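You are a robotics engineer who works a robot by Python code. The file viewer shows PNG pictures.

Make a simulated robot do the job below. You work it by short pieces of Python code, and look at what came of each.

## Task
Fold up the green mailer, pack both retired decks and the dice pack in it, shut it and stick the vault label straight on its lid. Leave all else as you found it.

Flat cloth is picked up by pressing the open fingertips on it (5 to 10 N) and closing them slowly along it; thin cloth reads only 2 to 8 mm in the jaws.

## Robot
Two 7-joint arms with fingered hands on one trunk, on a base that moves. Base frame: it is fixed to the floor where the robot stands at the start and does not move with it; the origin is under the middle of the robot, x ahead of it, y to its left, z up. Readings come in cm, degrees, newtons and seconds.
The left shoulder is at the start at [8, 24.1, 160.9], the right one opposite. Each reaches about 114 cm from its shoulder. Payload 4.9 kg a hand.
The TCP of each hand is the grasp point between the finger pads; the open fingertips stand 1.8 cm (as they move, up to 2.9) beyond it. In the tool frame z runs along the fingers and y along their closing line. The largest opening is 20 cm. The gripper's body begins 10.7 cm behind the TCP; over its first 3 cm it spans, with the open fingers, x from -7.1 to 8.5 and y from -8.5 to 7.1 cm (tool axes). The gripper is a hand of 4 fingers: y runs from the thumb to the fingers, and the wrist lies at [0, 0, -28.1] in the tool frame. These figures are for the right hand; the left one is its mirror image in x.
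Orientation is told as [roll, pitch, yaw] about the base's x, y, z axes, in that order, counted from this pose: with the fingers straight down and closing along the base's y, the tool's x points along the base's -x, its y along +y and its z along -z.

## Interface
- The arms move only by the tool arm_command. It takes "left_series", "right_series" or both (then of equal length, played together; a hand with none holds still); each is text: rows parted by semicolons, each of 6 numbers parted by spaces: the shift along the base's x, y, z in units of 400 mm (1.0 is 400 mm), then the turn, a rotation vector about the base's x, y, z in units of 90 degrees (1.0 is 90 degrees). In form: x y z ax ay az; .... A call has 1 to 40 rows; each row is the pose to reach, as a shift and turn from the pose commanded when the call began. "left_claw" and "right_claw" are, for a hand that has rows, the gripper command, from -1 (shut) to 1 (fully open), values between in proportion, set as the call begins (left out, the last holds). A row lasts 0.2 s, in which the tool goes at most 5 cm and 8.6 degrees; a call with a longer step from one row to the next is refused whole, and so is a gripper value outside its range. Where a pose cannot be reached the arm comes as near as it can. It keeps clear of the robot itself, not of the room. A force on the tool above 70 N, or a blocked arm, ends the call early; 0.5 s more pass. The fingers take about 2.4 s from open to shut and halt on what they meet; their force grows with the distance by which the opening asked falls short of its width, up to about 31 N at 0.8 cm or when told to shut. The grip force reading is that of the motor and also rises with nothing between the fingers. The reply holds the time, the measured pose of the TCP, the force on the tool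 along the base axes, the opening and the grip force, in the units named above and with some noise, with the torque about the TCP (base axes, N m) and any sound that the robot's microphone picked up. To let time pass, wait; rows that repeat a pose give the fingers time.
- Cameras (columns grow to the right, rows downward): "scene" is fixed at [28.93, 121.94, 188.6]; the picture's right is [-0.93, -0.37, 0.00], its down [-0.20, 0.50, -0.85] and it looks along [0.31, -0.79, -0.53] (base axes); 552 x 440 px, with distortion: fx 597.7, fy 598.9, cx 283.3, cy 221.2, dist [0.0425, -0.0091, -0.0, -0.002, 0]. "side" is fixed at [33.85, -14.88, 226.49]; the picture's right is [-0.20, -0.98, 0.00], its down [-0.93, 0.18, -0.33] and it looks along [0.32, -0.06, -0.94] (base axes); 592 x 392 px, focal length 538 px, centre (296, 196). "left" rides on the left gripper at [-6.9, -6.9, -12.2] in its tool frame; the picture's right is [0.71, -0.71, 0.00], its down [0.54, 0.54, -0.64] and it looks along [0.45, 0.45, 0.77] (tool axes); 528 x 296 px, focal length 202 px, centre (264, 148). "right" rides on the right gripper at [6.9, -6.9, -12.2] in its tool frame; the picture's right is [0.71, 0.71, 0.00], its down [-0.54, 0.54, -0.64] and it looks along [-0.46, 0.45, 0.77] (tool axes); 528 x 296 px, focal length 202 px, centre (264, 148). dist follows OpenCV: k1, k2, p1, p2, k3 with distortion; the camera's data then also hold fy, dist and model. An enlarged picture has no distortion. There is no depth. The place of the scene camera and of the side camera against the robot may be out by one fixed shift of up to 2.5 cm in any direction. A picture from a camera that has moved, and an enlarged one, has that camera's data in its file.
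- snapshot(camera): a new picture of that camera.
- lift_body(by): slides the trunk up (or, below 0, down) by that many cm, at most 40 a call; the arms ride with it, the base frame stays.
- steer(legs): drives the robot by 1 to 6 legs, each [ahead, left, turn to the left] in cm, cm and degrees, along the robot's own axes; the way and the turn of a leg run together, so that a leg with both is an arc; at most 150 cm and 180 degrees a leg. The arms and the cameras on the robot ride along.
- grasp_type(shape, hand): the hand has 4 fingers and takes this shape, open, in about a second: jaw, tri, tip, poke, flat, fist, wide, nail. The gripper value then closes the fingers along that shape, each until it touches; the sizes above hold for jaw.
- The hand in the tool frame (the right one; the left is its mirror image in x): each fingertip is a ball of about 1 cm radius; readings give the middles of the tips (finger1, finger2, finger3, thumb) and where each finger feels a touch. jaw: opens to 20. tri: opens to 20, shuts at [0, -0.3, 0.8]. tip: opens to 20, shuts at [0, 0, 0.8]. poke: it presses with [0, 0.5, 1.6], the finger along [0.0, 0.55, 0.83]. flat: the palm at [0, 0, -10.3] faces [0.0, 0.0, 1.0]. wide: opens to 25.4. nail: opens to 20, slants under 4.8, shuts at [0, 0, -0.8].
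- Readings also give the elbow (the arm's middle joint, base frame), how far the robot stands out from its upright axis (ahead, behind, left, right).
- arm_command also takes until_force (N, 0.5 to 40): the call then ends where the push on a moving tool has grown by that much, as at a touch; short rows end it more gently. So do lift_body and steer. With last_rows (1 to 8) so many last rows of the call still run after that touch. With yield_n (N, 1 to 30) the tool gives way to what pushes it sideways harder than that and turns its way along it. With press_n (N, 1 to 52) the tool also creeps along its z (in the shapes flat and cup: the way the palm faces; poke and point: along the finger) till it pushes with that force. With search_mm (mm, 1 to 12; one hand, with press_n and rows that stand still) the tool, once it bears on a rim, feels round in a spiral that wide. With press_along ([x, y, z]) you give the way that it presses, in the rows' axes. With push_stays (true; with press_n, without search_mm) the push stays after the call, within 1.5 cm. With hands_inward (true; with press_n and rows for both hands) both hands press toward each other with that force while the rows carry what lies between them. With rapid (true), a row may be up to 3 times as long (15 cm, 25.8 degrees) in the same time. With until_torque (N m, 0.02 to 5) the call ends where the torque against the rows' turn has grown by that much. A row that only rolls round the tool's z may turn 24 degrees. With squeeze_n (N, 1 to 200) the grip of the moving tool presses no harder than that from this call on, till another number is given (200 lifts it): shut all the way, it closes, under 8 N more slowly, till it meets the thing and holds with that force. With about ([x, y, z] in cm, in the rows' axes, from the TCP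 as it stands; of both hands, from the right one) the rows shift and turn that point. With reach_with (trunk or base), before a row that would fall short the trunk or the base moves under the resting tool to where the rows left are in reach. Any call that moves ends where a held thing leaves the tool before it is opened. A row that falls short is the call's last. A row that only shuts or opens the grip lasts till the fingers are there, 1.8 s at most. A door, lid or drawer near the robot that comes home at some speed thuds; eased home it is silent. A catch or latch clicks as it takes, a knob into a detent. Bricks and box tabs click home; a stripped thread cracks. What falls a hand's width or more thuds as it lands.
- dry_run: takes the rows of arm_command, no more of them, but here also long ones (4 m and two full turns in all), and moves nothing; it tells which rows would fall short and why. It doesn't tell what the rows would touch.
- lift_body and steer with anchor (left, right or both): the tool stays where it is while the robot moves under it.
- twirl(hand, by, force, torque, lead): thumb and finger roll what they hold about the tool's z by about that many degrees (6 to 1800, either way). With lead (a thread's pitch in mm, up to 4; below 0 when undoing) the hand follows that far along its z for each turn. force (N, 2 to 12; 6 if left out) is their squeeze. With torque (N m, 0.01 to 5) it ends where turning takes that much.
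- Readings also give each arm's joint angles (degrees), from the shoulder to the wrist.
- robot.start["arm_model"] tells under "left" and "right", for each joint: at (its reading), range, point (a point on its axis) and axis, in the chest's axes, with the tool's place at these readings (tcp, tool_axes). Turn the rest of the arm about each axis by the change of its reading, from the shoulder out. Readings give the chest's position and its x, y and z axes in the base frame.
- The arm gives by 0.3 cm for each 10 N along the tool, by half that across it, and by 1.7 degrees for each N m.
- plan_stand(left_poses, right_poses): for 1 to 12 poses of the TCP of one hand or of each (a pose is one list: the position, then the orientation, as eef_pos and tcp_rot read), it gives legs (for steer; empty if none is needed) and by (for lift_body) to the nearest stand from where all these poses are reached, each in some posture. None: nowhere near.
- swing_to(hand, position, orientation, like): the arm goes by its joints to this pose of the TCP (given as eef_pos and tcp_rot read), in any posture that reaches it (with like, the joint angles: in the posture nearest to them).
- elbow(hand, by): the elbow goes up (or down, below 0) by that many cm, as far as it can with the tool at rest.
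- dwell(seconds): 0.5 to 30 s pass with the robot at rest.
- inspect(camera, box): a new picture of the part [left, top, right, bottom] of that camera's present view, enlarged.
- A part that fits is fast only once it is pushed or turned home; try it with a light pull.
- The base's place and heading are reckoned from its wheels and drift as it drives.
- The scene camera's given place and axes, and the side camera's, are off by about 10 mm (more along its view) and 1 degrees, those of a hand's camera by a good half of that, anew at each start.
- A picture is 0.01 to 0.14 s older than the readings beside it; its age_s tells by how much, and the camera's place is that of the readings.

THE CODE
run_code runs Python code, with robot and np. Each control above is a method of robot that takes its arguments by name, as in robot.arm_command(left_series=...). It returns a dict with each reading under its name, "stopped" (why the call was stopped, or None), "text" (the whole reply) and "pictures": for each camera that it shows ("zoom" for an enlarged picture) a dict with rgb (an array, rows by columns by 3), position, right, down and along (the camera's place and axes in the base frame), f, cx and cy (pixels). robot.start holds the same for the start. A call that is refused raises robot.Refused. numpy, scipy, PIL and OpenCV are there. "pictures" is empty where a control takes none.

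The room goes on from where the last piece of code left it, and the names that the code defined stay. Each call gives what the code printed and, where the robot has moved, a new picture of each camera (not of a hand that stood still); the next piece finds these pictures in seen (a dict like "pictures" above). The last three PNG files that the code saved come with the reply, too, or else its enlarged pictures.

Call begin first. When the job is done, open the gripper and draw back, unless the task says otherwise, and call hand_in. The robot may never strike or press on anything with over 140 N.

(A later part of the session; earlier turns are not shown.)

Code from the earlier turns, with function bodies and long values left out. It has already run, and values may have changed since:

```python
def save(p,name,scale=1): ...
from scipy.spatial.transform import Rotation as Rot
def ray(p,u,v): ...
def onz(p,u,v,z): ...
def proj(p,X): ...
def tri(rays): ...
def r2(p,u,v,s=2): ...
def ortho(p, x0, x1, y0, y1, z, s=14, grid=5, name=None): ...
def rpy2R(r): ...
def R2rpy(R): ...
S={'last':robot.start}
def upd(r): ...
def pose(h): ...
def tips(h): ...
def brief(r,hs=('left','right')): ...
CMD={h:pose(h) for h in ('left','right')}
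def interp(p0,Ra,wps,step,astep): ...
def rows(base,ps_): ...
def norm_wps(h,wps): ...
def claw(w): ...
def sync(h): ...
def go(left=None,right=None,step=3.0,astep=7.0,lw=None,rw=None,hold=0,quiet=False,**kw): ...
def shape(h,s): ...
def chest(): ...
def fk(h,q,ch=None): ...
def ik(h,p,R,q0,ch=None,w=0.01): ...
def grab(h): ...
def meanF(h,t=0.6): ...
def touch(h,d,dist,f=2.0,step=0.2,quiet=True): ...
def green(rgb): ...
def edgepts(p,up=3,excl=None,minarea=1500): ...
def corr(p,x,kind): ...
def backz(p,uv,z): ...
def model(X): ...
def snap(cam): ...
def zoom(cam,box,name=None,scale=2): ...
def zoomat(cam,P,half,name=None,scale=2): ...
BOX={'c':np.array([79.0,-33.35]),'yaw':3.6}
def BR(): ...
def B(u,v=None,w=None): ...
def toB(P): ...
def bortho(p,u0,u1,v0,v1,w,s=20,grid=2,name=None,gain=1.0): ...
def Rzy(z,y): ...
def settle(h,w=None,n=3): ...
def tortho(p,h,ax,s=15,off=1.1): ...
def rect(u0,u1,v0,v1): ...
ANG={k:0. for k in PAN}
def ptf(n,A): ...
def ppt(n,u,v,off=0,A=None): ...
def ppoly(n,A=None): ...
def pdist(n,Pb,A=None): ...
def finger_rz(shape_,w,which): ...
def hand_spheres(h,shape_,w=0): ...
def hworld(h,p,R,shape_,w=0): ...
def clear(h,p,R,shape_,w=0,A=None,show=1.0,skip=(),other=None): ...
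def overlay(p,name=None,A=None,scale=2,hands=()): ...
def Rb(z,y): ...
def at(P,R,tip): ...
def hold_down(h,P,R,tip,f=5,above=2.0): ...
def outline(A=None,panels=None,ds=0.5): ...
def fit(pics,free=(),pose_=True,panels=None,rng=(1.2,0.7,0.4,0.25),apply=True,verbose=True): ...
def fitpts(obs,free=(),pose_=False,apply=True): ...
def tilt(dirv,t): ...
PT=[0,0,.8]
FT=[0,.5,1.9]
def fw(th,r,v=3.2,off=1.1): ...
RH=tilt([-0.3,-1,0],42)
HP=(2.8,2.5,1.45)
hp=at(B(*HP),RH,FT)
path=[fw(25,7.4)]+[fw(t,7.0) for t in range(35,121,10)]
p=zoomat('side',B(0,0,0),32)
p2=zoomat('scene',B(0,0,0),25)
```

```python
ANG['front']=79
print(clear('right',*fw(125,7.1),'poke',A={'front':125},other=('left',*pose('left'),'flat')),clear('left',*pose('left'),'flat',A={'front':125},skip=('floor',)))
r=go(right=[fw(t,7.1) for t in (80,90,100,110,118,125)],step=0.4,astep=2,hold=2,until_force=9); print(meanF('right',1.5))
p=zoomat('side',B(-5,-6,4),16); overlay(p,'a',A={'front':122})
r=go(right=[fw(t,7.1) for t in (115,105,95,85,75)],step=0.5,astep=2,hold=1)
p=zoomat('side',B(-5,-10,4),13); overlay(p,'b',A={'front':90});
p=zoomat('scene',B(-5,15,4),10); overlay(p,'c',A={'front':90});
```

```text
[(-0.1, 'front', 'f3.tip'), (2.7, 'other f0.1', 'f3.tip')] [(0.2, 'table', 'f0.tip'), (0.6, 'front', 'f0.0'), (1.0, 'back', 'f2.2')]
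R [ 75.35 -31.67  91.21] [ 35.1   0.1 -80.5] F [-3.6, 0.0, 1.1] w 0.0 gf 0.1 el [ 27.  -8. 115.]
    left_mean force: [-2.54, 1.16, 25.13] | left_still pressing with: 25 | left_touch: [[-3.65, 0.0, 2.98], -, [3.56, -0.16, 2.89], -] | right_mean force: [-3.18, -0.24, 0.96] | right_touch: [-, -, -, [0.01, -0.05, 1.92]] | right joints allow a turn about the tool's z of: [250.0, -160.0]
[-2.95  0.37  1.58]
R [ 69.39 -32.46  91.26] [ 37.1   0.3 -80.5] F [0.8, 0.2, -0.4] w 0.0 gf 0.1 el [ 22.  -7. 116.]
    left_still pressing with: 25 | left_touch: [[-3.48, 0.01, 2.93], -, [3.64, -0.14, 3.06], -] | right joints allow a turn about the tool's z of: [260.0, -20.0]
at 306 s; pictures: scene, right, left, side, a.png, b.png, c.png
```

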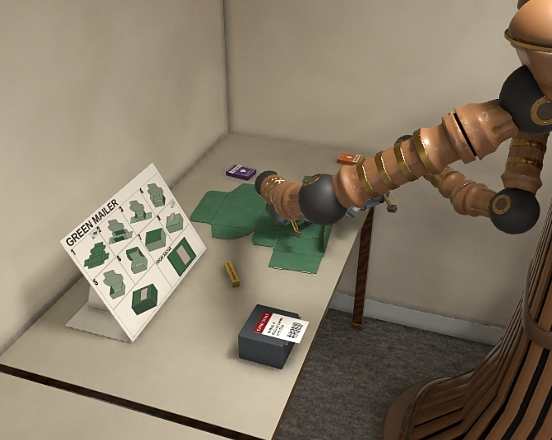

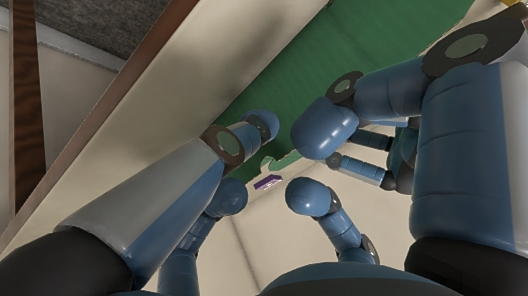

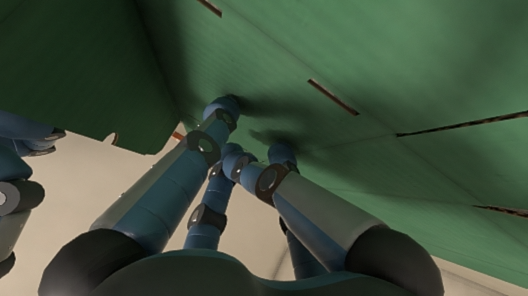

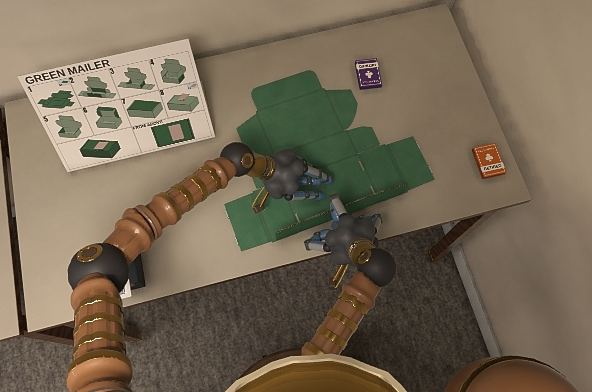

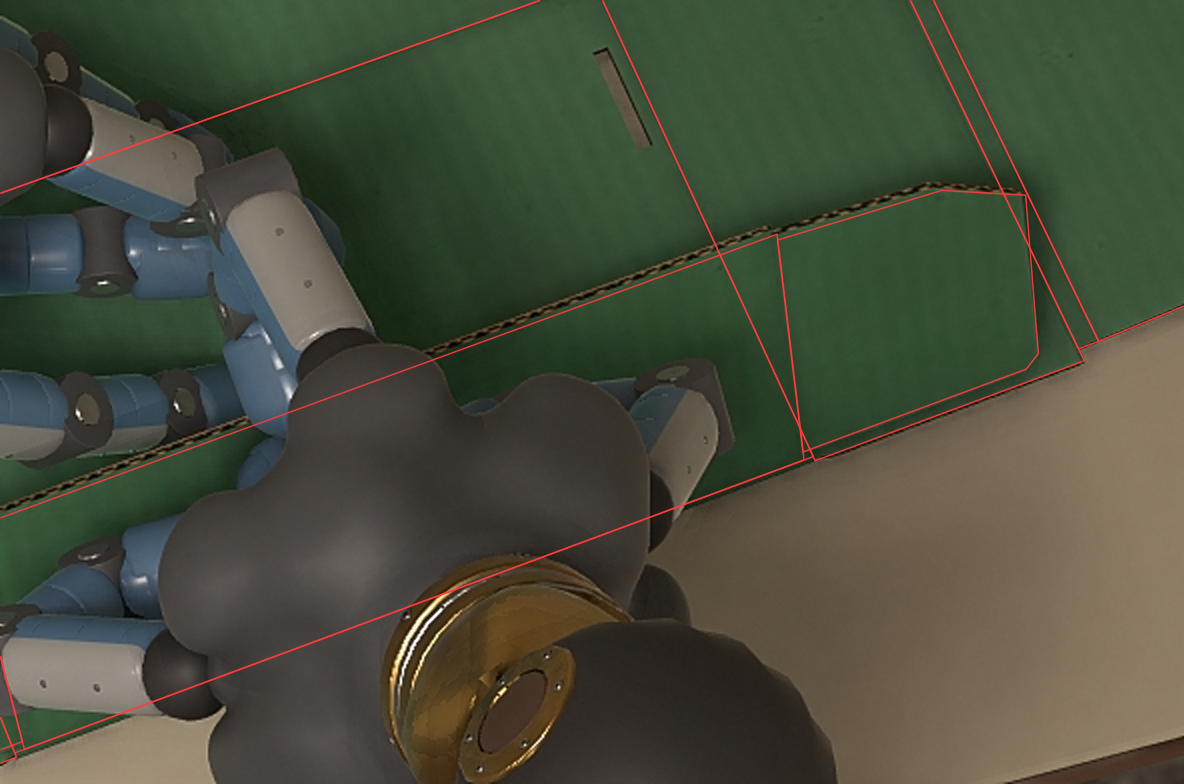

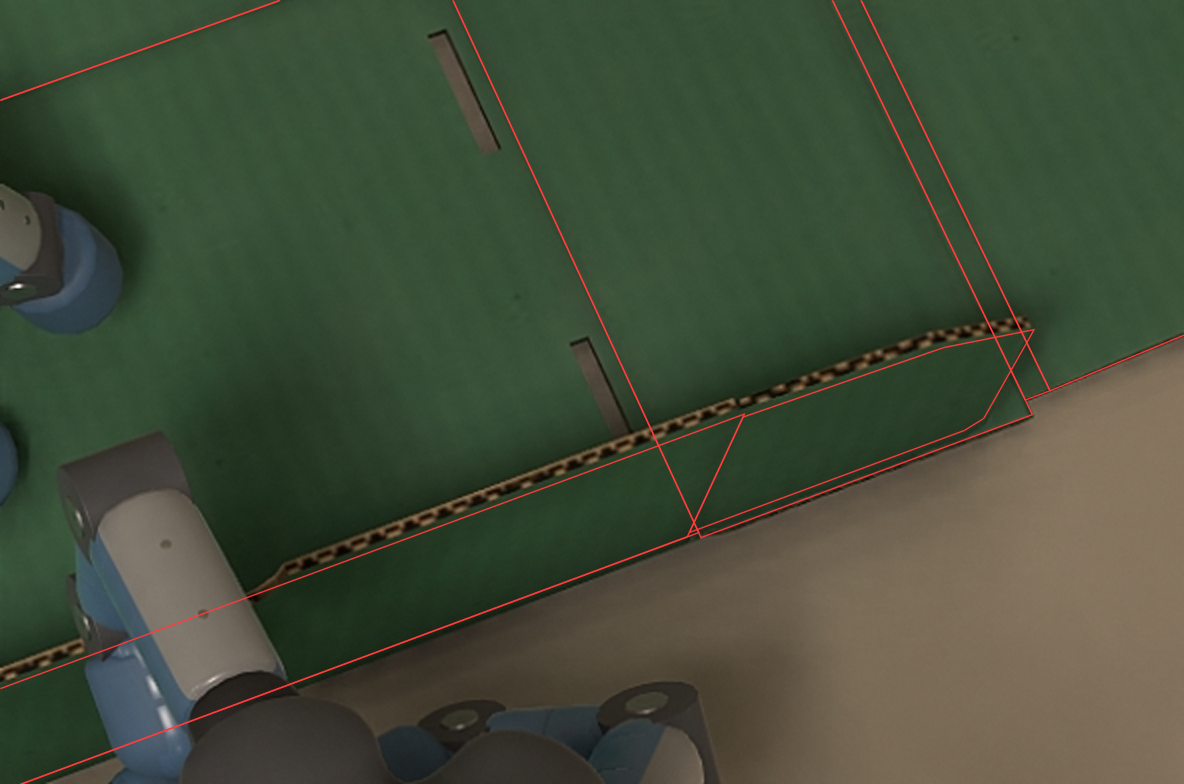

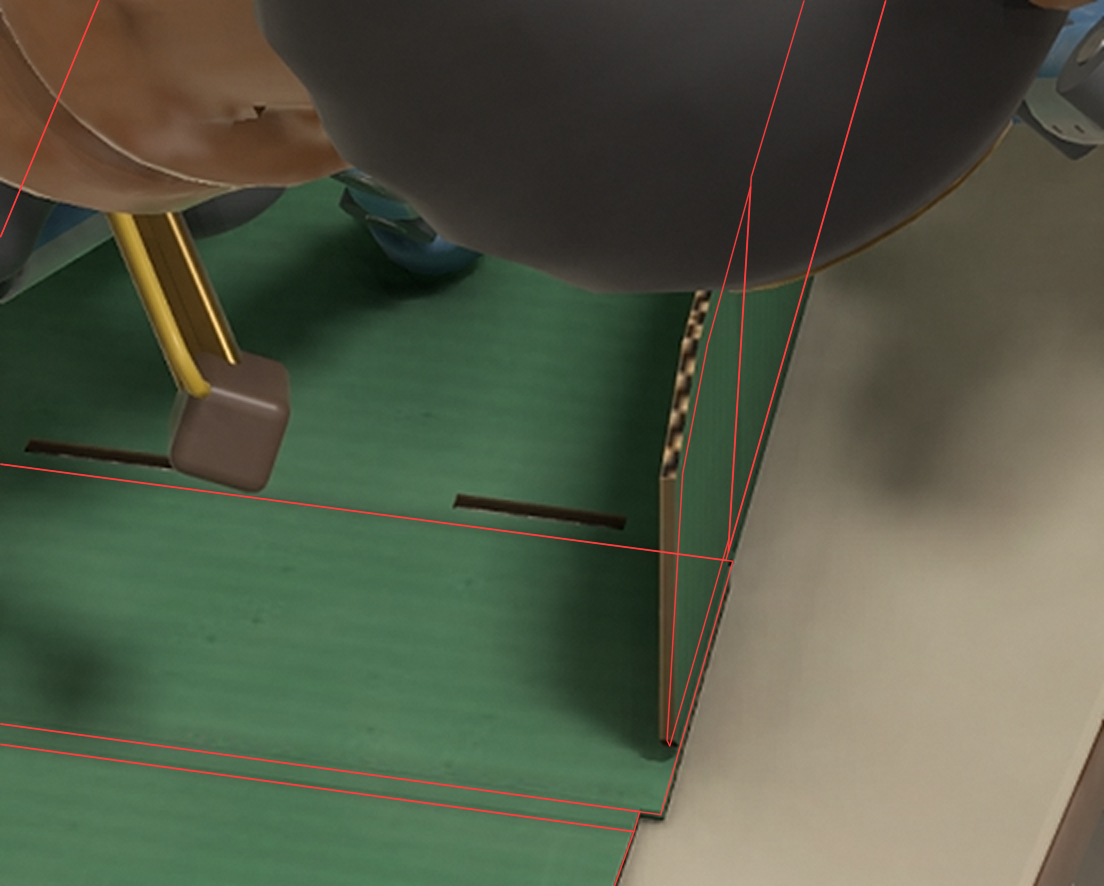

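```python
ANG['front']=92
go(left=[CMD['left'][0]+[0,0,12]],quiet=True)
go(right=[CMD['right'][0]+[-2,0,2],CMD['right'][0]+[0,-10,14]],quiet=True)
r=go(right=[([88,-62,112],tilt([1,0,0],45))]); print(r['right_joint angles'])
r=upd(robot.elbow(hand='right',by=-30)); brief(r,('right',)); print(r['right_joint angles'])
p,R=np.array([85,-55,114.]),tilt([1,1,0],35)
q,e,el=ik('right',p,R,[60,55,-80,115,40,-80,-60],w=0.003);print(q,e,el)
try:
    r=upd(robot.swing_to(hand='right',position=list(p),orientation=list(R2rpy(R)),like=[float(x) for x in q])); brief(r,('right',)); print(r['right_joint angles']); sync('right')
except robot.Refused as ex: print(ex)
```

```text
R [ 88.25 -61.91 111.85] [ 44.9   0.6 -80.2] F [0.2, -0.5, 0.1] w 0.0 gf 0.1 el [ 33. -60. 111.]
    right joints allow a turn about the tool's z of: [200.0, -320.0]
[76.5, 29.4, -57.0, 112.5, 40.8, -81.4, -11.4]
R [ 88.22 -61.96 111.82] [ 45.    0.5 -80.4] F [-0.5, 1.0, 0.7] w 0.0 gf 0.0 el [ 36. -54. 109.]
    right hand out of reach, approached as far as the arm can: row 1
[58.3, 21.3, -32.2, 112.6, 34.3, -88.3, -20.9]
[ 72.61  48.14 -62.73 100.84  73.39 -91.92 -41.05] 0.0008250134630651256 [ 37.67 -69.7  120.47]
R [ 85.03 -54.96 113.88] [ 34.9   0.  -35.4] F [-0.4, -0.1, 0.0] w 0.0 gf 0.1 el [ 38. -69. 119.]
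[71.8, 46.2, -60.1, 102.2, 71.7, -94.5, -40.9]
at 317 s; pictures: scene, right, left, side
```

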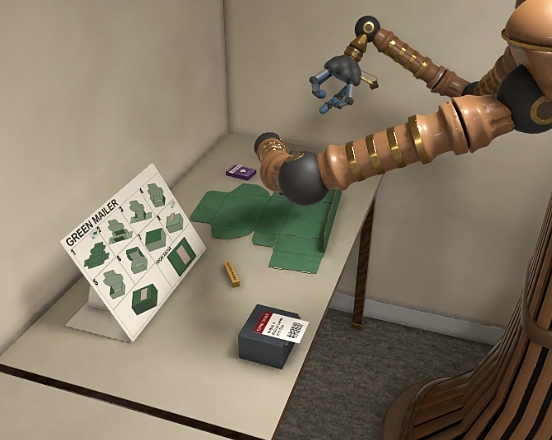

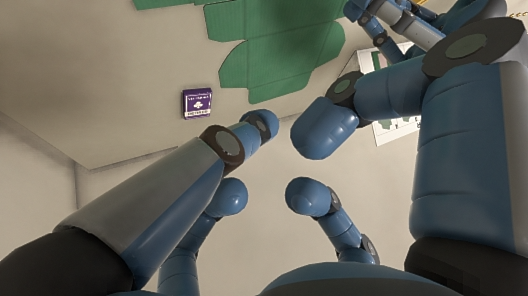

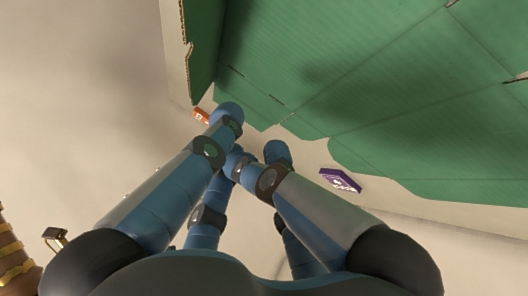

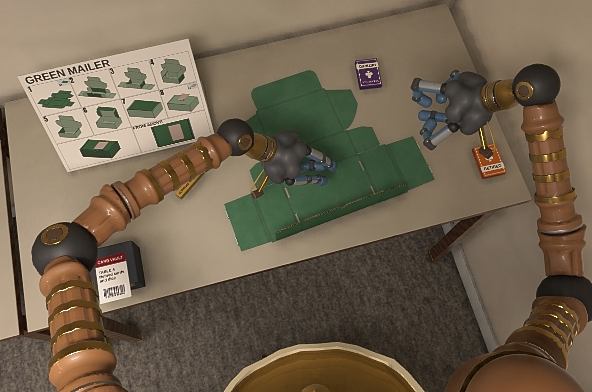

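```python
print(S['last']['left_fingertips'])
go(right=[[80,-68,112]],quiet=True)
RJ=tilt([1,-1,0],0)
go(left=[(B(2.8,0,18),RJ)],quiet=True); shape('left','jaw'); settle('left',20)
print(clear('left',B(2.8,0,2.9),RJ,'jaw',20))
go(left=[B(2.8,0,2.9)],step=1.5,quiet=True); print(toB(tips('left')))
go(left=[B(1.5,0,2.9)],step=0.5,quiet=True)
old=dict(BOX); BOX['c']=np.array([75.0,-32.0]); BOX['yaw']=2.0
r=go(left=[(B(1.4,0,2.9),tilt([1,-1,0],0))],step=0.5,astep=1,until_force=8,hold=2)
go(left=[B(2.8,0,2.9),B(2.8,0,16),([72,10,112],rpy2R([0,0,-150]))],quiet=True)
p=zoomat('side',B(8,0,0),40); fit([p],rng=(2.5,1.5,.7,.4,.25),panels=['inL','inR','lid','tuck','flapL','flapR','ebL','ebR']); overlay(p,'a');
```

```text
[[-2.5, 0.48, 1.83], [0.01, 3.51, 1.87], [2.52, 0.42, 1.81], [0.02, 2.6, -0.87]]
[(0.7, 'back', 'f1.tip'), (0.7, 'back', 'f2.tip'), (0.7, 'floor', 'f0.tip'), (0.7, 'floor', 'f3.tip'), (1.0, 'table', 'f0.tip')]
[[-5.18 -7.67  1.31]
 [10.46 -7.7   1.07]
 [10.46  7.89  1.38]
 [-5.06  7.82  1.49]]
  off target left [ 0.11 -0.05 -0.73]
L [ 76.51 -32.    86.14] [  -1.2   -0.3 -132.5] F [1.8, -0.5, 3.3] w 19.88 gf 0.1 el [ 66.   2. 136.]
    left_mean force: [1.14, -0.12, 2.71] | left_touch: [[-11.93, -0.6, 0.8], [0.01, 11.04, 1.62], -, -] | right_mean force: [-0.02, -0.06, 0.02] | left joints allow a turn about the tool's z of: [200.0, -140.0]
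fit c [ 75.07 -32.47] yaw 2.75 {} n 294 med 0.061 {'lid': 8, 'tuck': 40, 'flapR': 40, 'flapL': 40, 'inL': 58, 'ebL': 25, 'ebR': 25, 'inR': 58}
at 336 s; pictures: scene, right, left, side, a.png
```

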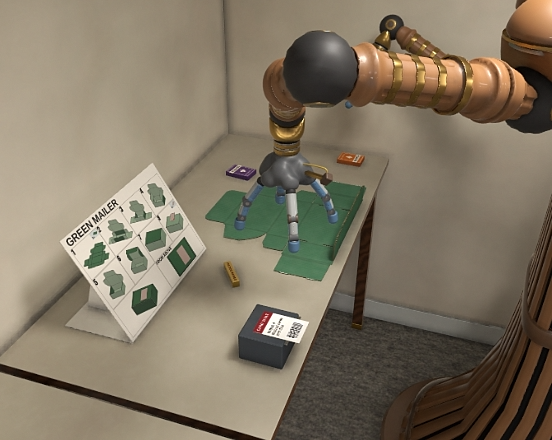

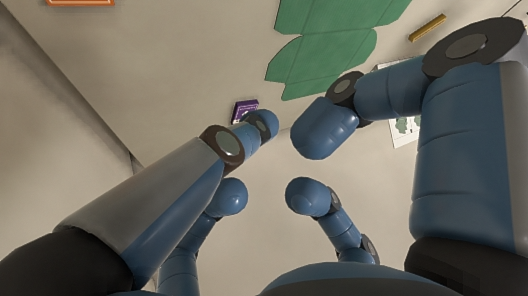

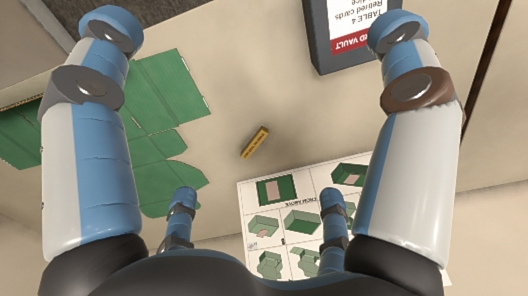

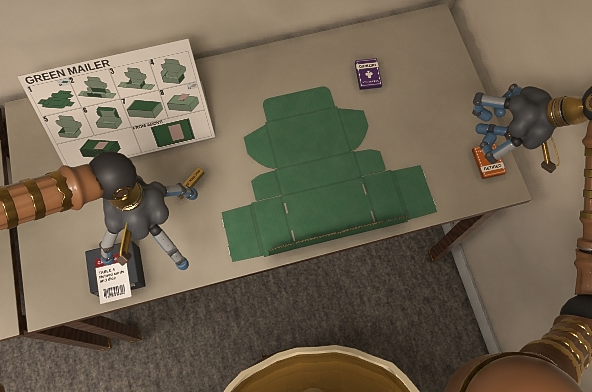

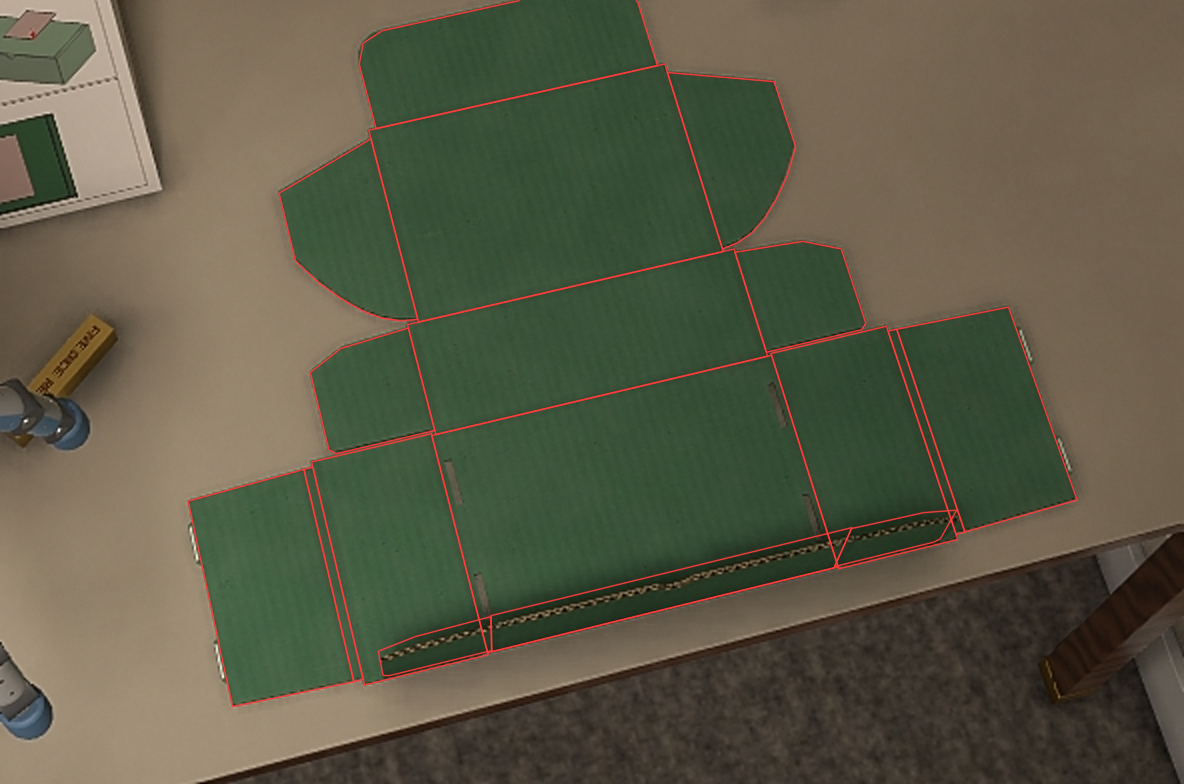

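```python
ANG['front']=87.5
_go=go
def wallcheck(h,wps):
    for p,R in norm_wps(h,wps):
        P,r,_=hworld(h,p,R,S['last'][h+'_shape'],S['last'][h+'_gripper_width'])
        if (P[:,1]-r).min()<-91: raise Exception('too near the wall %s'%(P[:,1]-r).min())
def go(left=None,right=None,fine=False,**kw):
    hs=[h for h,w in (('left',left),('right',right)) if w is not None]
    if right is not None: wallcheck('right',right)
    r=_go(left=left,right=right,**kw); tgt={h:CMD[h] for h in hs}
    for h in hs:
        if np.linalg.norm(r[h+'_ft_force'])<4.5: sync(h)
    if fine and not r.get('stopped'):
        for k in range(2):
            if all(np.linalg.norm(pose(h)[0]-tgt[h][0])<0.12 and np.degrees(Rot.from_matrix(pose(h)[1]@tgt[h][1].T).magnitude())<0.4 for h in hs): break
            r=_go(**{h:[tgt[h]] for h in hs},quiet=True,hold=1)
            for h in hs: sync(h)
    return r
def hold_down(h,P,R,tip,f=5,above=2.0):
    p,_=at(P,R,tip)
    go(**{h:[(p+[0,0,above],R)]},quiet=True,fine=True); go(**{h:[p+[0,0,0.3]]},quiet=True,step=1.5)
    r=go(**{h:[(None,None)]},hold=6,press_n=f,press_along=[0,0,-1],push_stays=True); return r
def rotabout(ps,c,ax,deg):
    Q=Rot.from_rotvec(np.array(ax,float)*np.radians(deg)).as_matrix(); return (c+Q@(ps[0]-c),Q@ps[1])
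def goodR(R): U,_,Vt=np.linalg.svd(R); return U@Vt
r=upd(robot.lift_body(by=-7)); sync('left');sync('right')
shape('left','flat'); shape('right','nail'); settle('right',4.2)
RH=tilt([0,-1,0],40); HP=(1.5,-1,1.45); hp=at(B(*HP),RH,FT)
en=np.array([0.942,-0.335,0]); ep=np.array([29.6,-12.65,0])   # outward normal and a point of the flap's far edge
RN=tilt(en,-4); NT=[0,3.1,-.8]
n0=at(B(ep+en*2.2+[0,0,1.1]),RN,NT); n1=at(B(ep+en*0.45+[0,0,1.0]),RN,NT)
print(R2rpy(RN),clear('left',*hp,'flat',skip=('floor',)))
for th in (0,15,30,45,55):
    q=rotabout(n1,B(7.7,0,.15),BR()@[0,-1,0],th); print(th,clear('right',*q,'nail',4.2,A={'back':th},other=('left',*hp,'flat')),ik('right',*q,[40,50,-80,60,50,-60,30])[:2])
```

```text
[  -4.      0.   -106.82] [(0.3, 'table', 'f0.tip'), (0.5, 'efL', 'cam')]
0 [(-0.3, 'flapR', 'f1.tip'), (-0.1, 'table', 'f1.tip'), (0.0, 'flapR', 'f3.tip'), (0.0, 'lid', 'f3.tip'), (0.3, 'tuck', 'f0.tip'), (0.6, 'lid', 'f0.tip'), (0.9, 'lid', 'f1.tip')] (array([ 15.21,  65.84, -69.81,  23.18,  63.96, -78.89,  23.69]), np.float64(0.09377874455780003))
15 [(-0.3, 'flapR', 'f1.tip'), (0.0, 'flapR', 'f3.tip'), (0.0, 'lid', 'f3.tip'), (0.3, 'tuck', 'f0.tip'), (0.6, 'lid', 'f0.tip'), (0.9, 'lid', 'f1.tip')] (array([ 36.84,  59.9 , -76.08,  64.95,  54.2 , -77.68,  41.77]), np.float64(0.005566312739910051))
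30 [(-0.3, 'flapR', 'f1.tip'), (0.0, 'flapR', 'f3.tip'), (0.0, 'lid', 'f3.tip'), (0.3, 'tuck', 'f0.tip'), (0.6, 'lid', 'f0.tip'), (0.9, 'lid', 'f1.tip')] (array([ 49.43,  53.23, -77.47,  87.43,  41.05, -74.61,  48.11]), np.float64(0.013037412858436848))
45 [(-0.3, 'flapR', 'f1.tip'), (0.0, 'flapR', 'f3.tip'), (0.0, 'lid', 'f3.tip'), (0.3, 'tuck', 'f0.tip'), (0.6, 'lid', 'f0.tip'), (0.9, 'lid', 'f1.tip')] (array([ 61.09,  42.46, -78.83, 104.14,  26.49, -70.42,  47.07]), np.float64(0.01863639226508477))
55 [(-0.3, 'flapR', 'f1.tip'), (0.0, 'flapR', 'f3.tip'), (0.0, 'lid', 'f3.tip'), (0.3, 'tuck', 'f0.tip'), (0.6, 'lid', 'f0.tip'), (0.9, 'lid', 'f1.tip')] (array([ 70.74,  33.13, -81.99, 112.65,  17.98, -64.97,  42.17]), np.float64(0.023397163748493356))
at 344 s; pictures: scene, right, left, side
```

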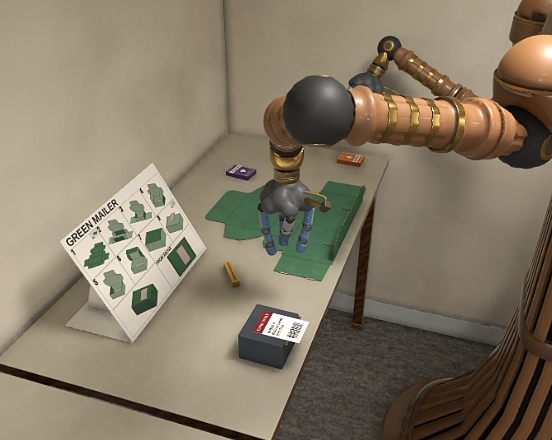

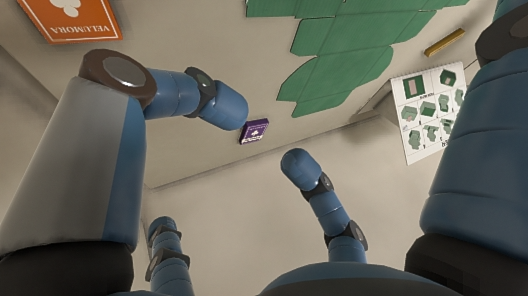

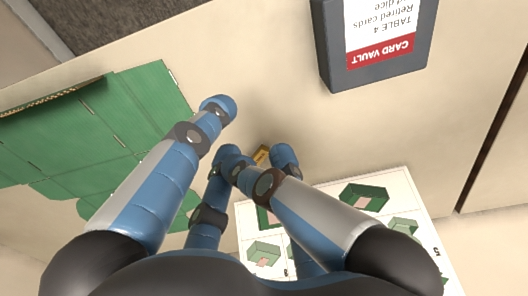

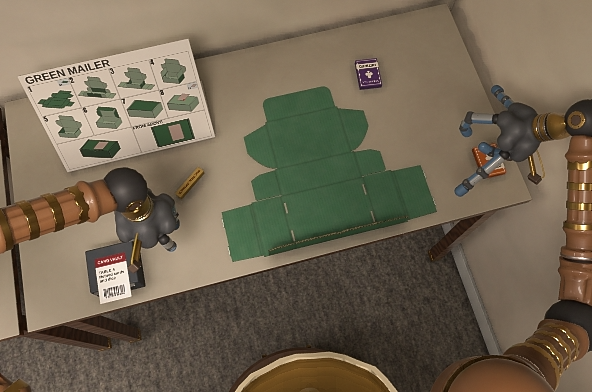

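```python
go(left=[CMD['left'][0]+[0,0,6]],right=[CMD['right'][0]+[0,5,6]],quiet=True)
r=upd(robot.lift_body(by=-6)); sync('left');sync('right')
RH=tilt([-0.15,-1,0],40); HP=(1.5,-1,1.45); hp=at(B(*HP),RH,FT)
go(left=[(hp[0]+[0,0,14],RH)],quiet=True)
hold_down('left',B(*HP),RH,FT,f=20,above=3)
RN=tilt(en,-5); n0=at(B(ep+en*2.0+[0,0,1.1]),RN,NT)
r=go(right=[(n0[0]+[-3,-3,14],RN),n0[0]+[0,0,1.0]],fine=True); print(r['right_joint angles'])
r=go(right=[(None,None)],hold=9,press_n=2,press_along=[0,0,-1]); print(toB(tips('right')))
overlay(zoom('right',[150,60,400,260]),'a',hands=('right',));
```

```text
L [ 76.94 -31.96  86.37] [ 41.5   0.4 174.6] F [-2.2, 2.2, 22.0] w 19.55 gf 0.0 el [ 64.  24. 119.]
    left_mean force: [-0.35, 4.64, 16.4] | left_still pressing with: 20 | left_touch: [[-3.64, 0.24, 2.95], -, [3.52, 0.12, 2.93], -] | right_mean force: [0.11, -0.03, 0.03] | left joints allow a turn about the tool's z of: [130.0, -210.0]
R [104.32 -43.2   85.39] [  -4.8   -0.3 -106.6] F [0.3, 0.7, -0.9] w 4.18 gf 0.0 el [ 65. -46. 121.]
    left_still pressing with: 20 | left_touch: [[-3.67, -0.05, 2.99], -, [3.55, -0.21, 2.99], -] | right joints allow a turn about the tool's z of: [150.0, -190.0]
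[16.9, 66.9, -58.5, 30.3, 53.8, -88.7, 25.1]
R [104.15 -43.25  84.63] [  -4.9   -0.1 -106.6] F [0.1, 0.0, -1.0] w 4.18 gf 0.0 el [ 65. -46. 120.]
    left_mean force: [-0.68, 2.02, 19.96] | left_still pressing with: 20 | left_touch: [[-3.71, 0.01, 2.96], -, [3.72, -0.23, 3.02], -] | right_mean force: [-0.01, -0.05, -0.24] | right joints allow a turn about the tool's z of: [150.0, -190.0]
[[ 33.44   1.55   1.91]
 [ 31.56 -13.2    1.21]
 [ 23.78 -25.96   1.97]
 [ 25.65 -11.1    1.72]]
at 363 s; pictures: scene, right, left, side, a.png
```

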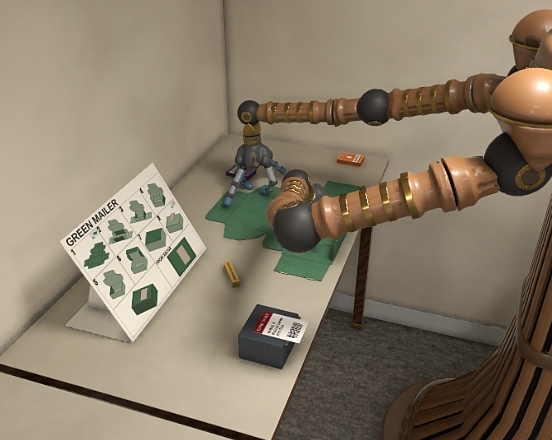

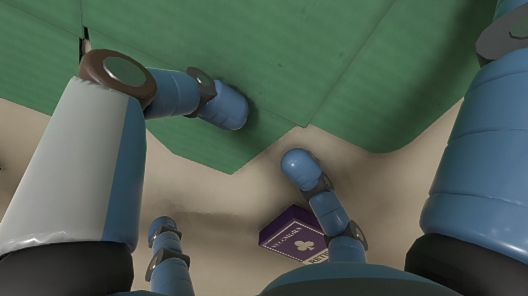

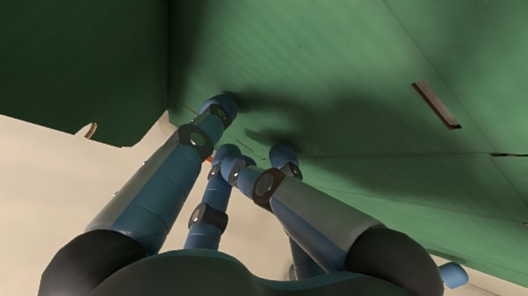

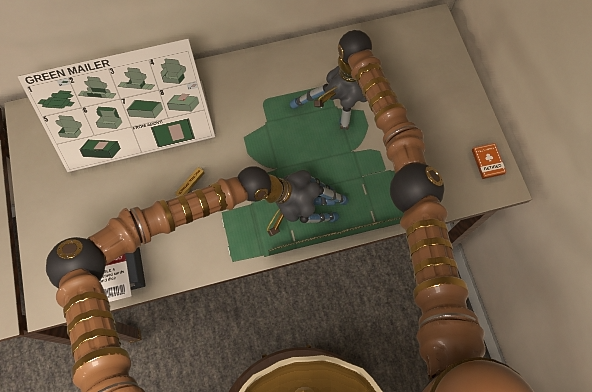

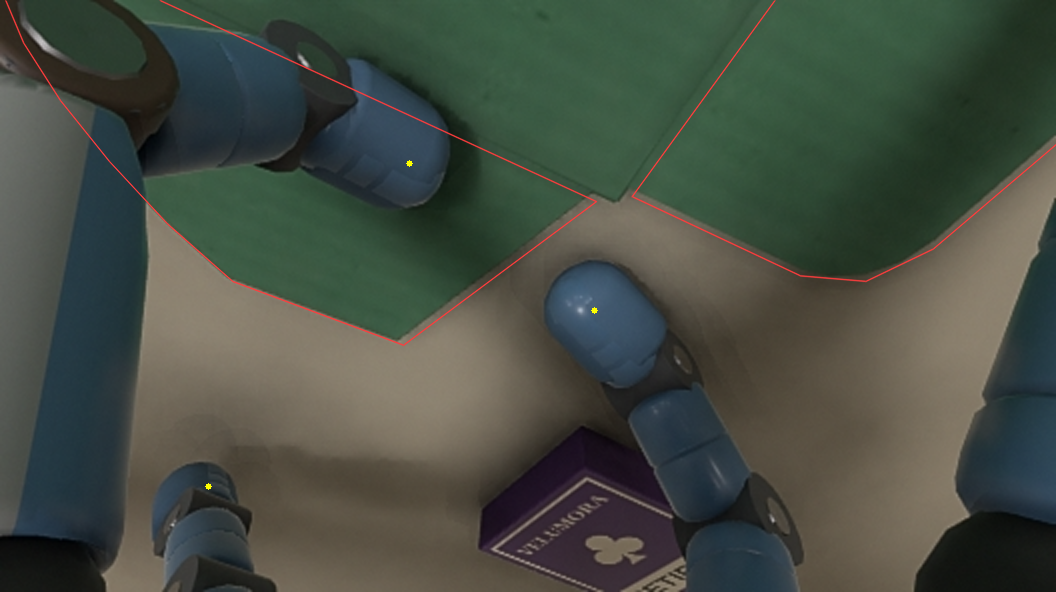

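```python
def nail_in(h,d,dist,fi):
    for k in range(3):
        r=go(**{h:[(None,None)]},hold=6,press_n=2.5,press_along=[0,0,-1],quiet=True)
        if r.get(h+'_touch') and r[h+'_touch'][fi]: break
    print('down',toB(tips(h))[fi],r.get(h+'_touch'),r.get(h+'_mean force'))
    r=go(**{h:[CMD[h][0]+BR()@np.array(d)*dist]},step=0.2,press_n=2,press_along=[0,0,-1],hold=2,quiet=True)
    print('in',toB(tips(h))[fi],r.get(h+'_touch'),r.get(h+'_mean force'))
    return r
nail_in('right',-en,1.95,1)
print((toB(tips('right'))[1]-ep)@en)
N0=CMD['right']; hc=B(7.7,0,.15); hax=BR()@[0,-1,0]
def narc(th,dr=0):
    q=(N0[0]-BR()@np.array([1,0,0])*dr,N0[1]); return rotabout(q,hc,hax,th)
r=go(right=[narc(t,0.015*t) for t in (2,4,7,10)],step=0.3,hold=2); print(meanF('right',1.5))
overlay(zoomat('scene',B(22,0,3),20),'a',A={'back':8});
```

```text
down [ 31.53 -13.21   0.99] [None, [-0.06, 3.04, 0.13], None, None] [0.33, 0.07, 1.35]
in [ 30.16 -12.75   1.09] [None, [0.25, 2.94, 0.15], None, None] [6.78, -1.46, 2.15]
0.5608644034524833
R [101.77 -43.09  87.88] [   4.6    3.3 -106.7] F [9.6, -4.2, 1.0] w 4.15 gf 0.0 el [ 59. -55. 114.]
    left_mean force: [-4.03, 3.2, 20.9] | left_still pressing with: 20 | left_touch: [[-3.3, 0.0, 2.88], -, [3.38, -0.24, 2.9], -] | right_mean force: [9.23, -3.69, 1.16] | right_touch: [-, [0.08, 2.42, 0.15], -, -] | right joints allow a turn about the tool's z of: [150.0, -210.0]
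[ 9.16 -3.18  1.02]
at 373 s; pictures: scene, right, left, side, a.png
```

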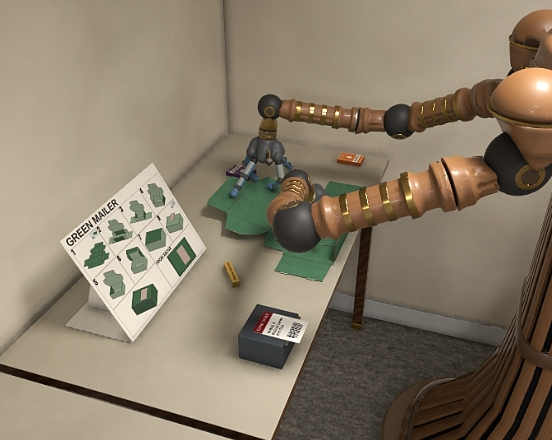

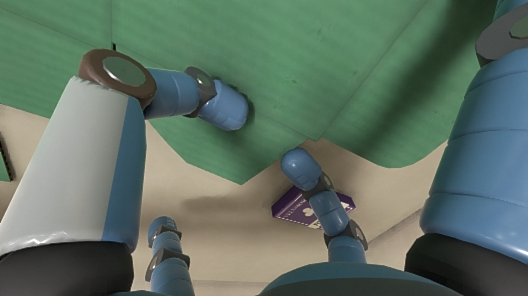

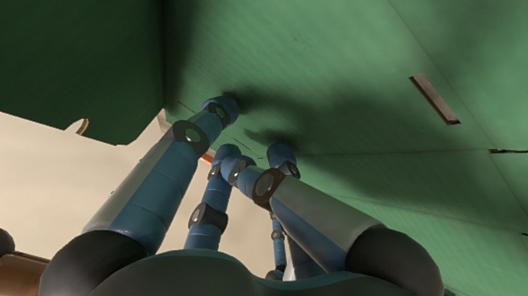

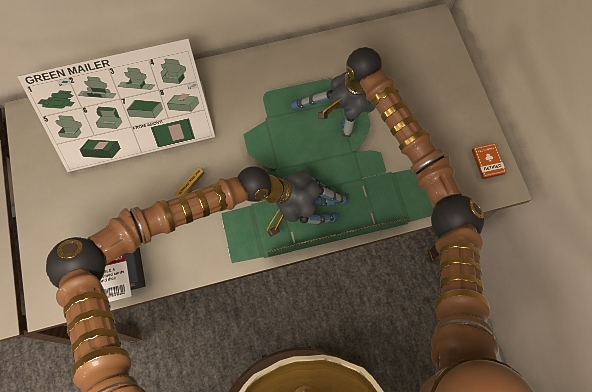

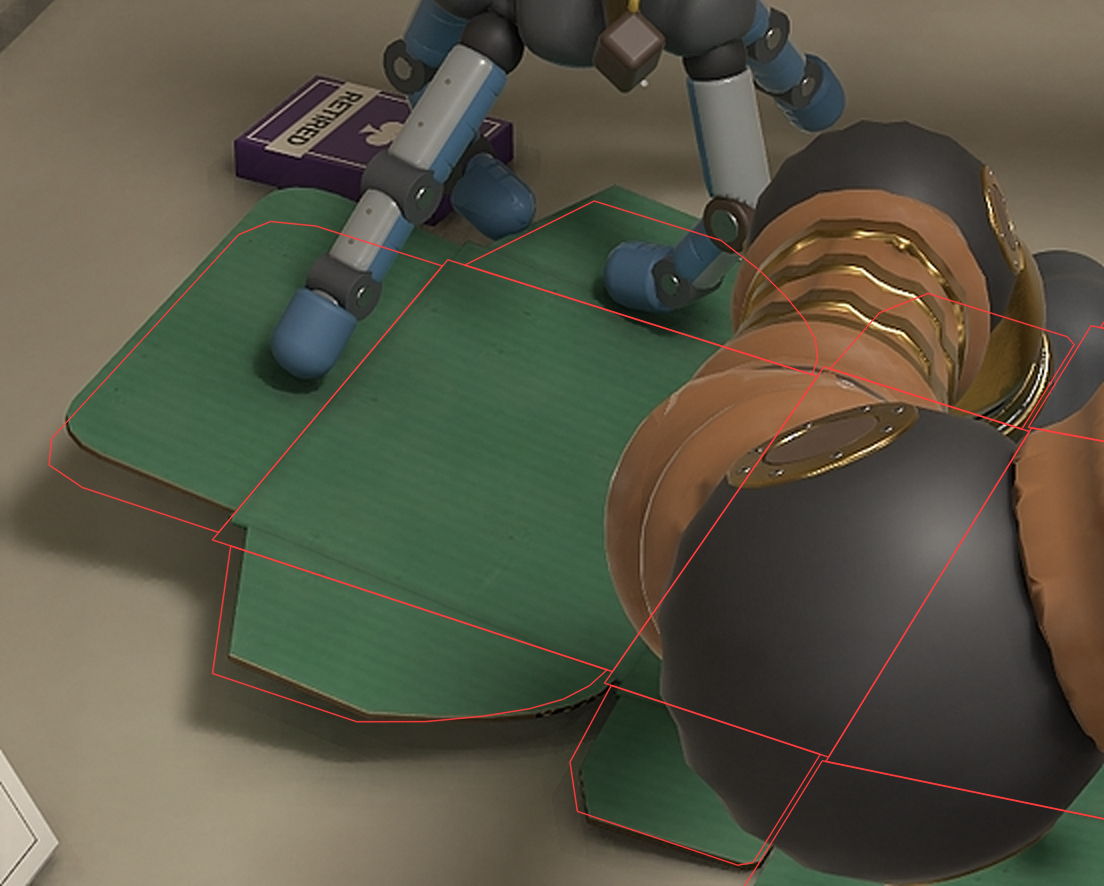

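```python
dr=0.15; th=10
def radF(th):
    F=BR().T@meanF('right',0.8); c,s=np.cos(np.radians(th)),np.sin(np.radians(th)); return F[0]*c+F[2]*s,-F[0]*s+F[2]*c,F[1]
def goto_keep(h,q,**kw):   # no resync: stay on the commanded track
    return _go(**{h:[q]},quiet=True,**kw)
for k in range(3):
    Fr,Fn,Fv=radF(th); print(th,round(dr,2),np.round([Fr,Fn,Fv],1))
    if Fr<4: break
    dr-=min(0.2,(Fr-3)/30); goto_keep('right',narc(th,dr),hold=1)
for th in (14,18,23,28,33):
    goto_keep('right',narc(th,dr),step=0.4,hold=1); Fr,Fn,Fv=radF(th); print(th,round(dr,2),np.round([Fr,Fn,Fv],1),S['last'].get('right_touch'))
    if not S['last'].get('right_touch'): break
    dr+=np.clip((3-Fr)/25,-.2,.15)+0.02
ANG['back']=25;ANG['lid']=10
p=zoomat('scene',B(18,0,5),24); p2=zoomat('side',B(8,0,5),38); fit([p,p2],free=('back','lid'),rng=(2,1.2,.7,.4),panels=['inL','inR','lid','tuck','flapL','flapR','ebL','ebR']); overlay(p,'a');
```

```text
10 0.15 [ 9.1 -0.9 -3.3]
10 -0.05 [ 7.  -0.2 -2.9]
10 -0.18 [ 4.7 -1.1 -3.2]
14 -0.24 [ 0.4  0.1 -0.1] [None, [0.05, 2.44, 0.04], None, None]
18 -0.12 [-0.2  0.   0.1] [None, [0.05, 2.44, 0.04], None, None]
23 0.03 [-0.1 -0.2 -0.2] [None, [0.05, 2.44, 0.04], None, None]
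28 0.18 [-0.1  0.2 -0.1] [None, [0.05, 2.44, 0.04], None, None]
33 0.32 [-0.1  0.1 -0.1] [None, [0.05, 2.44, 0.04], None, None]
fit c [ 74.61 -32.4 ] yaw 2.42 {'back': 0.4, 'lid': 51.2} n 244 med 0.095 {'lid': 19, 'tuck': 2, 'flapR': 7, 'flapL': 43, 'inL': 62, 'ebL': 26, 'ebR': 24, 'inR': 61}
at 391 s; pictures: scene, right, left, side, a.png
```

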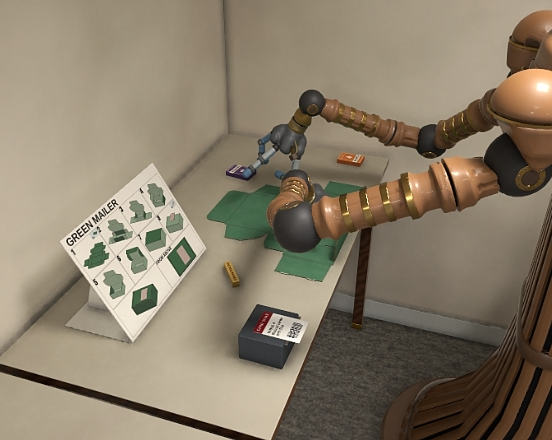

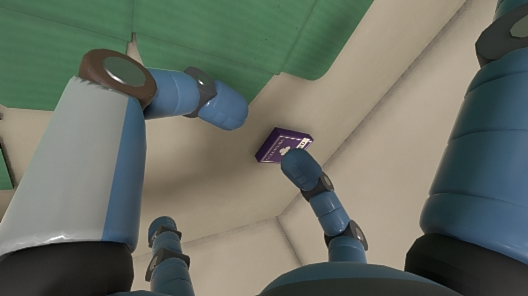

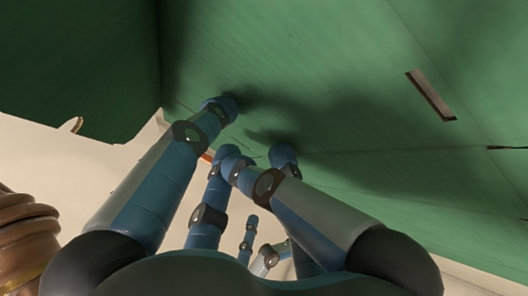

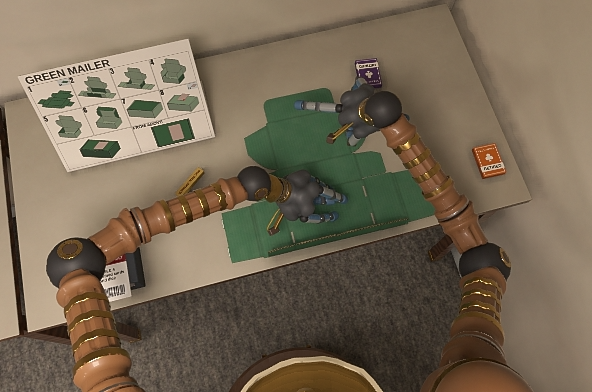

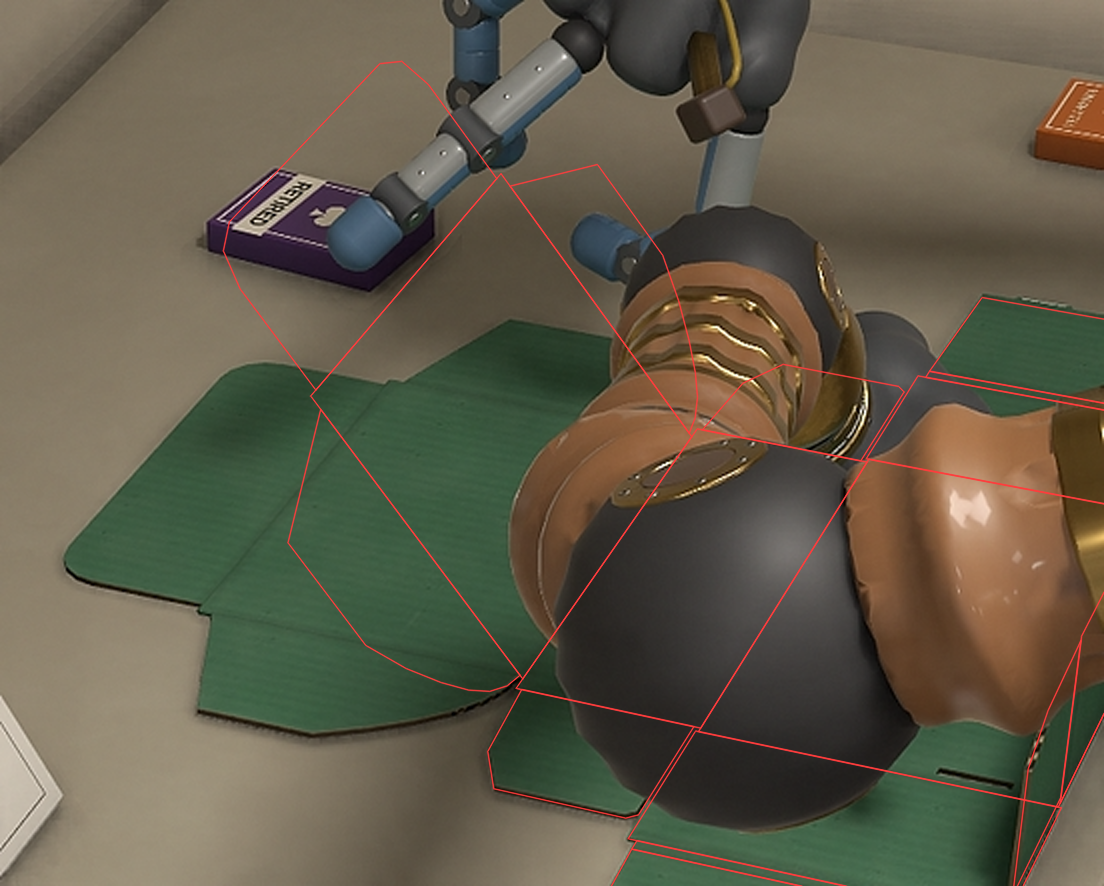

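```python
def upd(r):
    if 'left_eef_pos' in r or 'right_eef_pos' in r:
        d={k:v for k,v in S['last'].items() if not k.endswith('_touch')}; d.update(r); S['last']=d
    return r
ANG['back']=0;ANG['lid']=0; sync('right')
FL=['inL','inR','lid','tuck','flapL','flapR','ebL','ebR']
p=zoomat('scene',B(18,0,5),24); p2=zoomat('side',B(8,0,5),38); fit([p,p2],free=('back','lid'),rng=(.7,.4,.3),panels=FL)
go(left=[(None,None)],hold=6,press_n=30,press_along=[0,0,-1],push_stays=True,quiet=True)
RN=tilt(en,-5); n0=at(B(ep+en*1.8+[0,0,1.1]),RN,NT)
r=go(right=[(n0[0]+[0,0,6],RN),n0[0]+[0,0,0.7]],fine=True,quiet=True); print(toB(tips('right'))[1])
nail_in('right',-en,1.6,1)
def arc_press(h,fi,c,ax,degs,f,dirf,rot=1.0,step=0.15):
    for d in degs:
        sync(h); q0=CMD[h]; t0=tips(h)[fi]; loc=q0[1].T@(t0-q0[0]); w=[]
        for a in (d/2,d):
            Q=Rot.from_rotvec(ax*np.radians(a)).as_matrix(); w.append(at(c+Q@(t0-c),Rot.from_rotvec(ax*np.radians(a*rot)).as_matrix()@q0[1],loc))
        rad=(t0-c)-ax*((t0-c)@ax); rad/=np.linalg.norm(rad)
        r=_go(**{h:w},step=step,astep=2,hold=1,press_n=f,press_along=[float(x) for x in dirf(Rot.from_rotvec(ax*np.radians(d/2)).as_matrix()@rad)],quiet=True)
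        t=S['last'].get(h+'_touch'); print(toB(tips(h))[fi],BR().T@np.array(r[h+'_ft_force']),t and t[fi])
        if not(t and t[fi]): return False
    return True
hc=B(7.7,0,.15); hax=BR()@[0,-1,0]
arc_press('right',1,hc,hax,[5,5,6,6,6,6],5,lambda rad:-rad*0.95+BR()@[0,0.3,0])
overlay(zoomat('scene',B(18,0,8),24),'a',A={'back':25,'lid':15});
```

```text
fit c [ 74.59 -32.44] yaw 2.39 {'back': 2.2, 'lid': -3.1} n 434 med 0.047 {'lid': 30, 'tuck': 118, 'flapR': 35, 'flapL': 81, 'inL': 62, 'ebL': 26, 'ebR': 25, 'inR': 57}
[ 31.27 -13.28   1.8 ]
down [ 31.42 -13.33   0.85] [None, [0.02, 3.11, 0.14], None, None] [0.36, -0.23, 2.45]
in [ 30.12 -12.87   0.9 ] [None, [0.15, 2.9, 0.1], None, None] [3.89, -0.8, 2.2]
[ 29.84 -12.92   2.87] [ 5.94 -1.65  0.7 ] [0.11, 2.37, 0.02]
[ 29.44 -12.93   4.66] [ 3.16 -1.03 -0.3 ] [0.27, 2.37, 0.07]
[ 28.8  -12.82   7.05] [ 5.22 -2.02  0.  ] [0.2, 2.46, 0.25]
[ 27.86 -12.98   9.19] [ 5.06 -1.11  0.2 ] [0.26, 2.45, 0.18]
[ 25.12 -12.25  10.54] [-0.5  -0.08  0.4 ] None
at 418 s; pictures: scene, right, side, a.png
```

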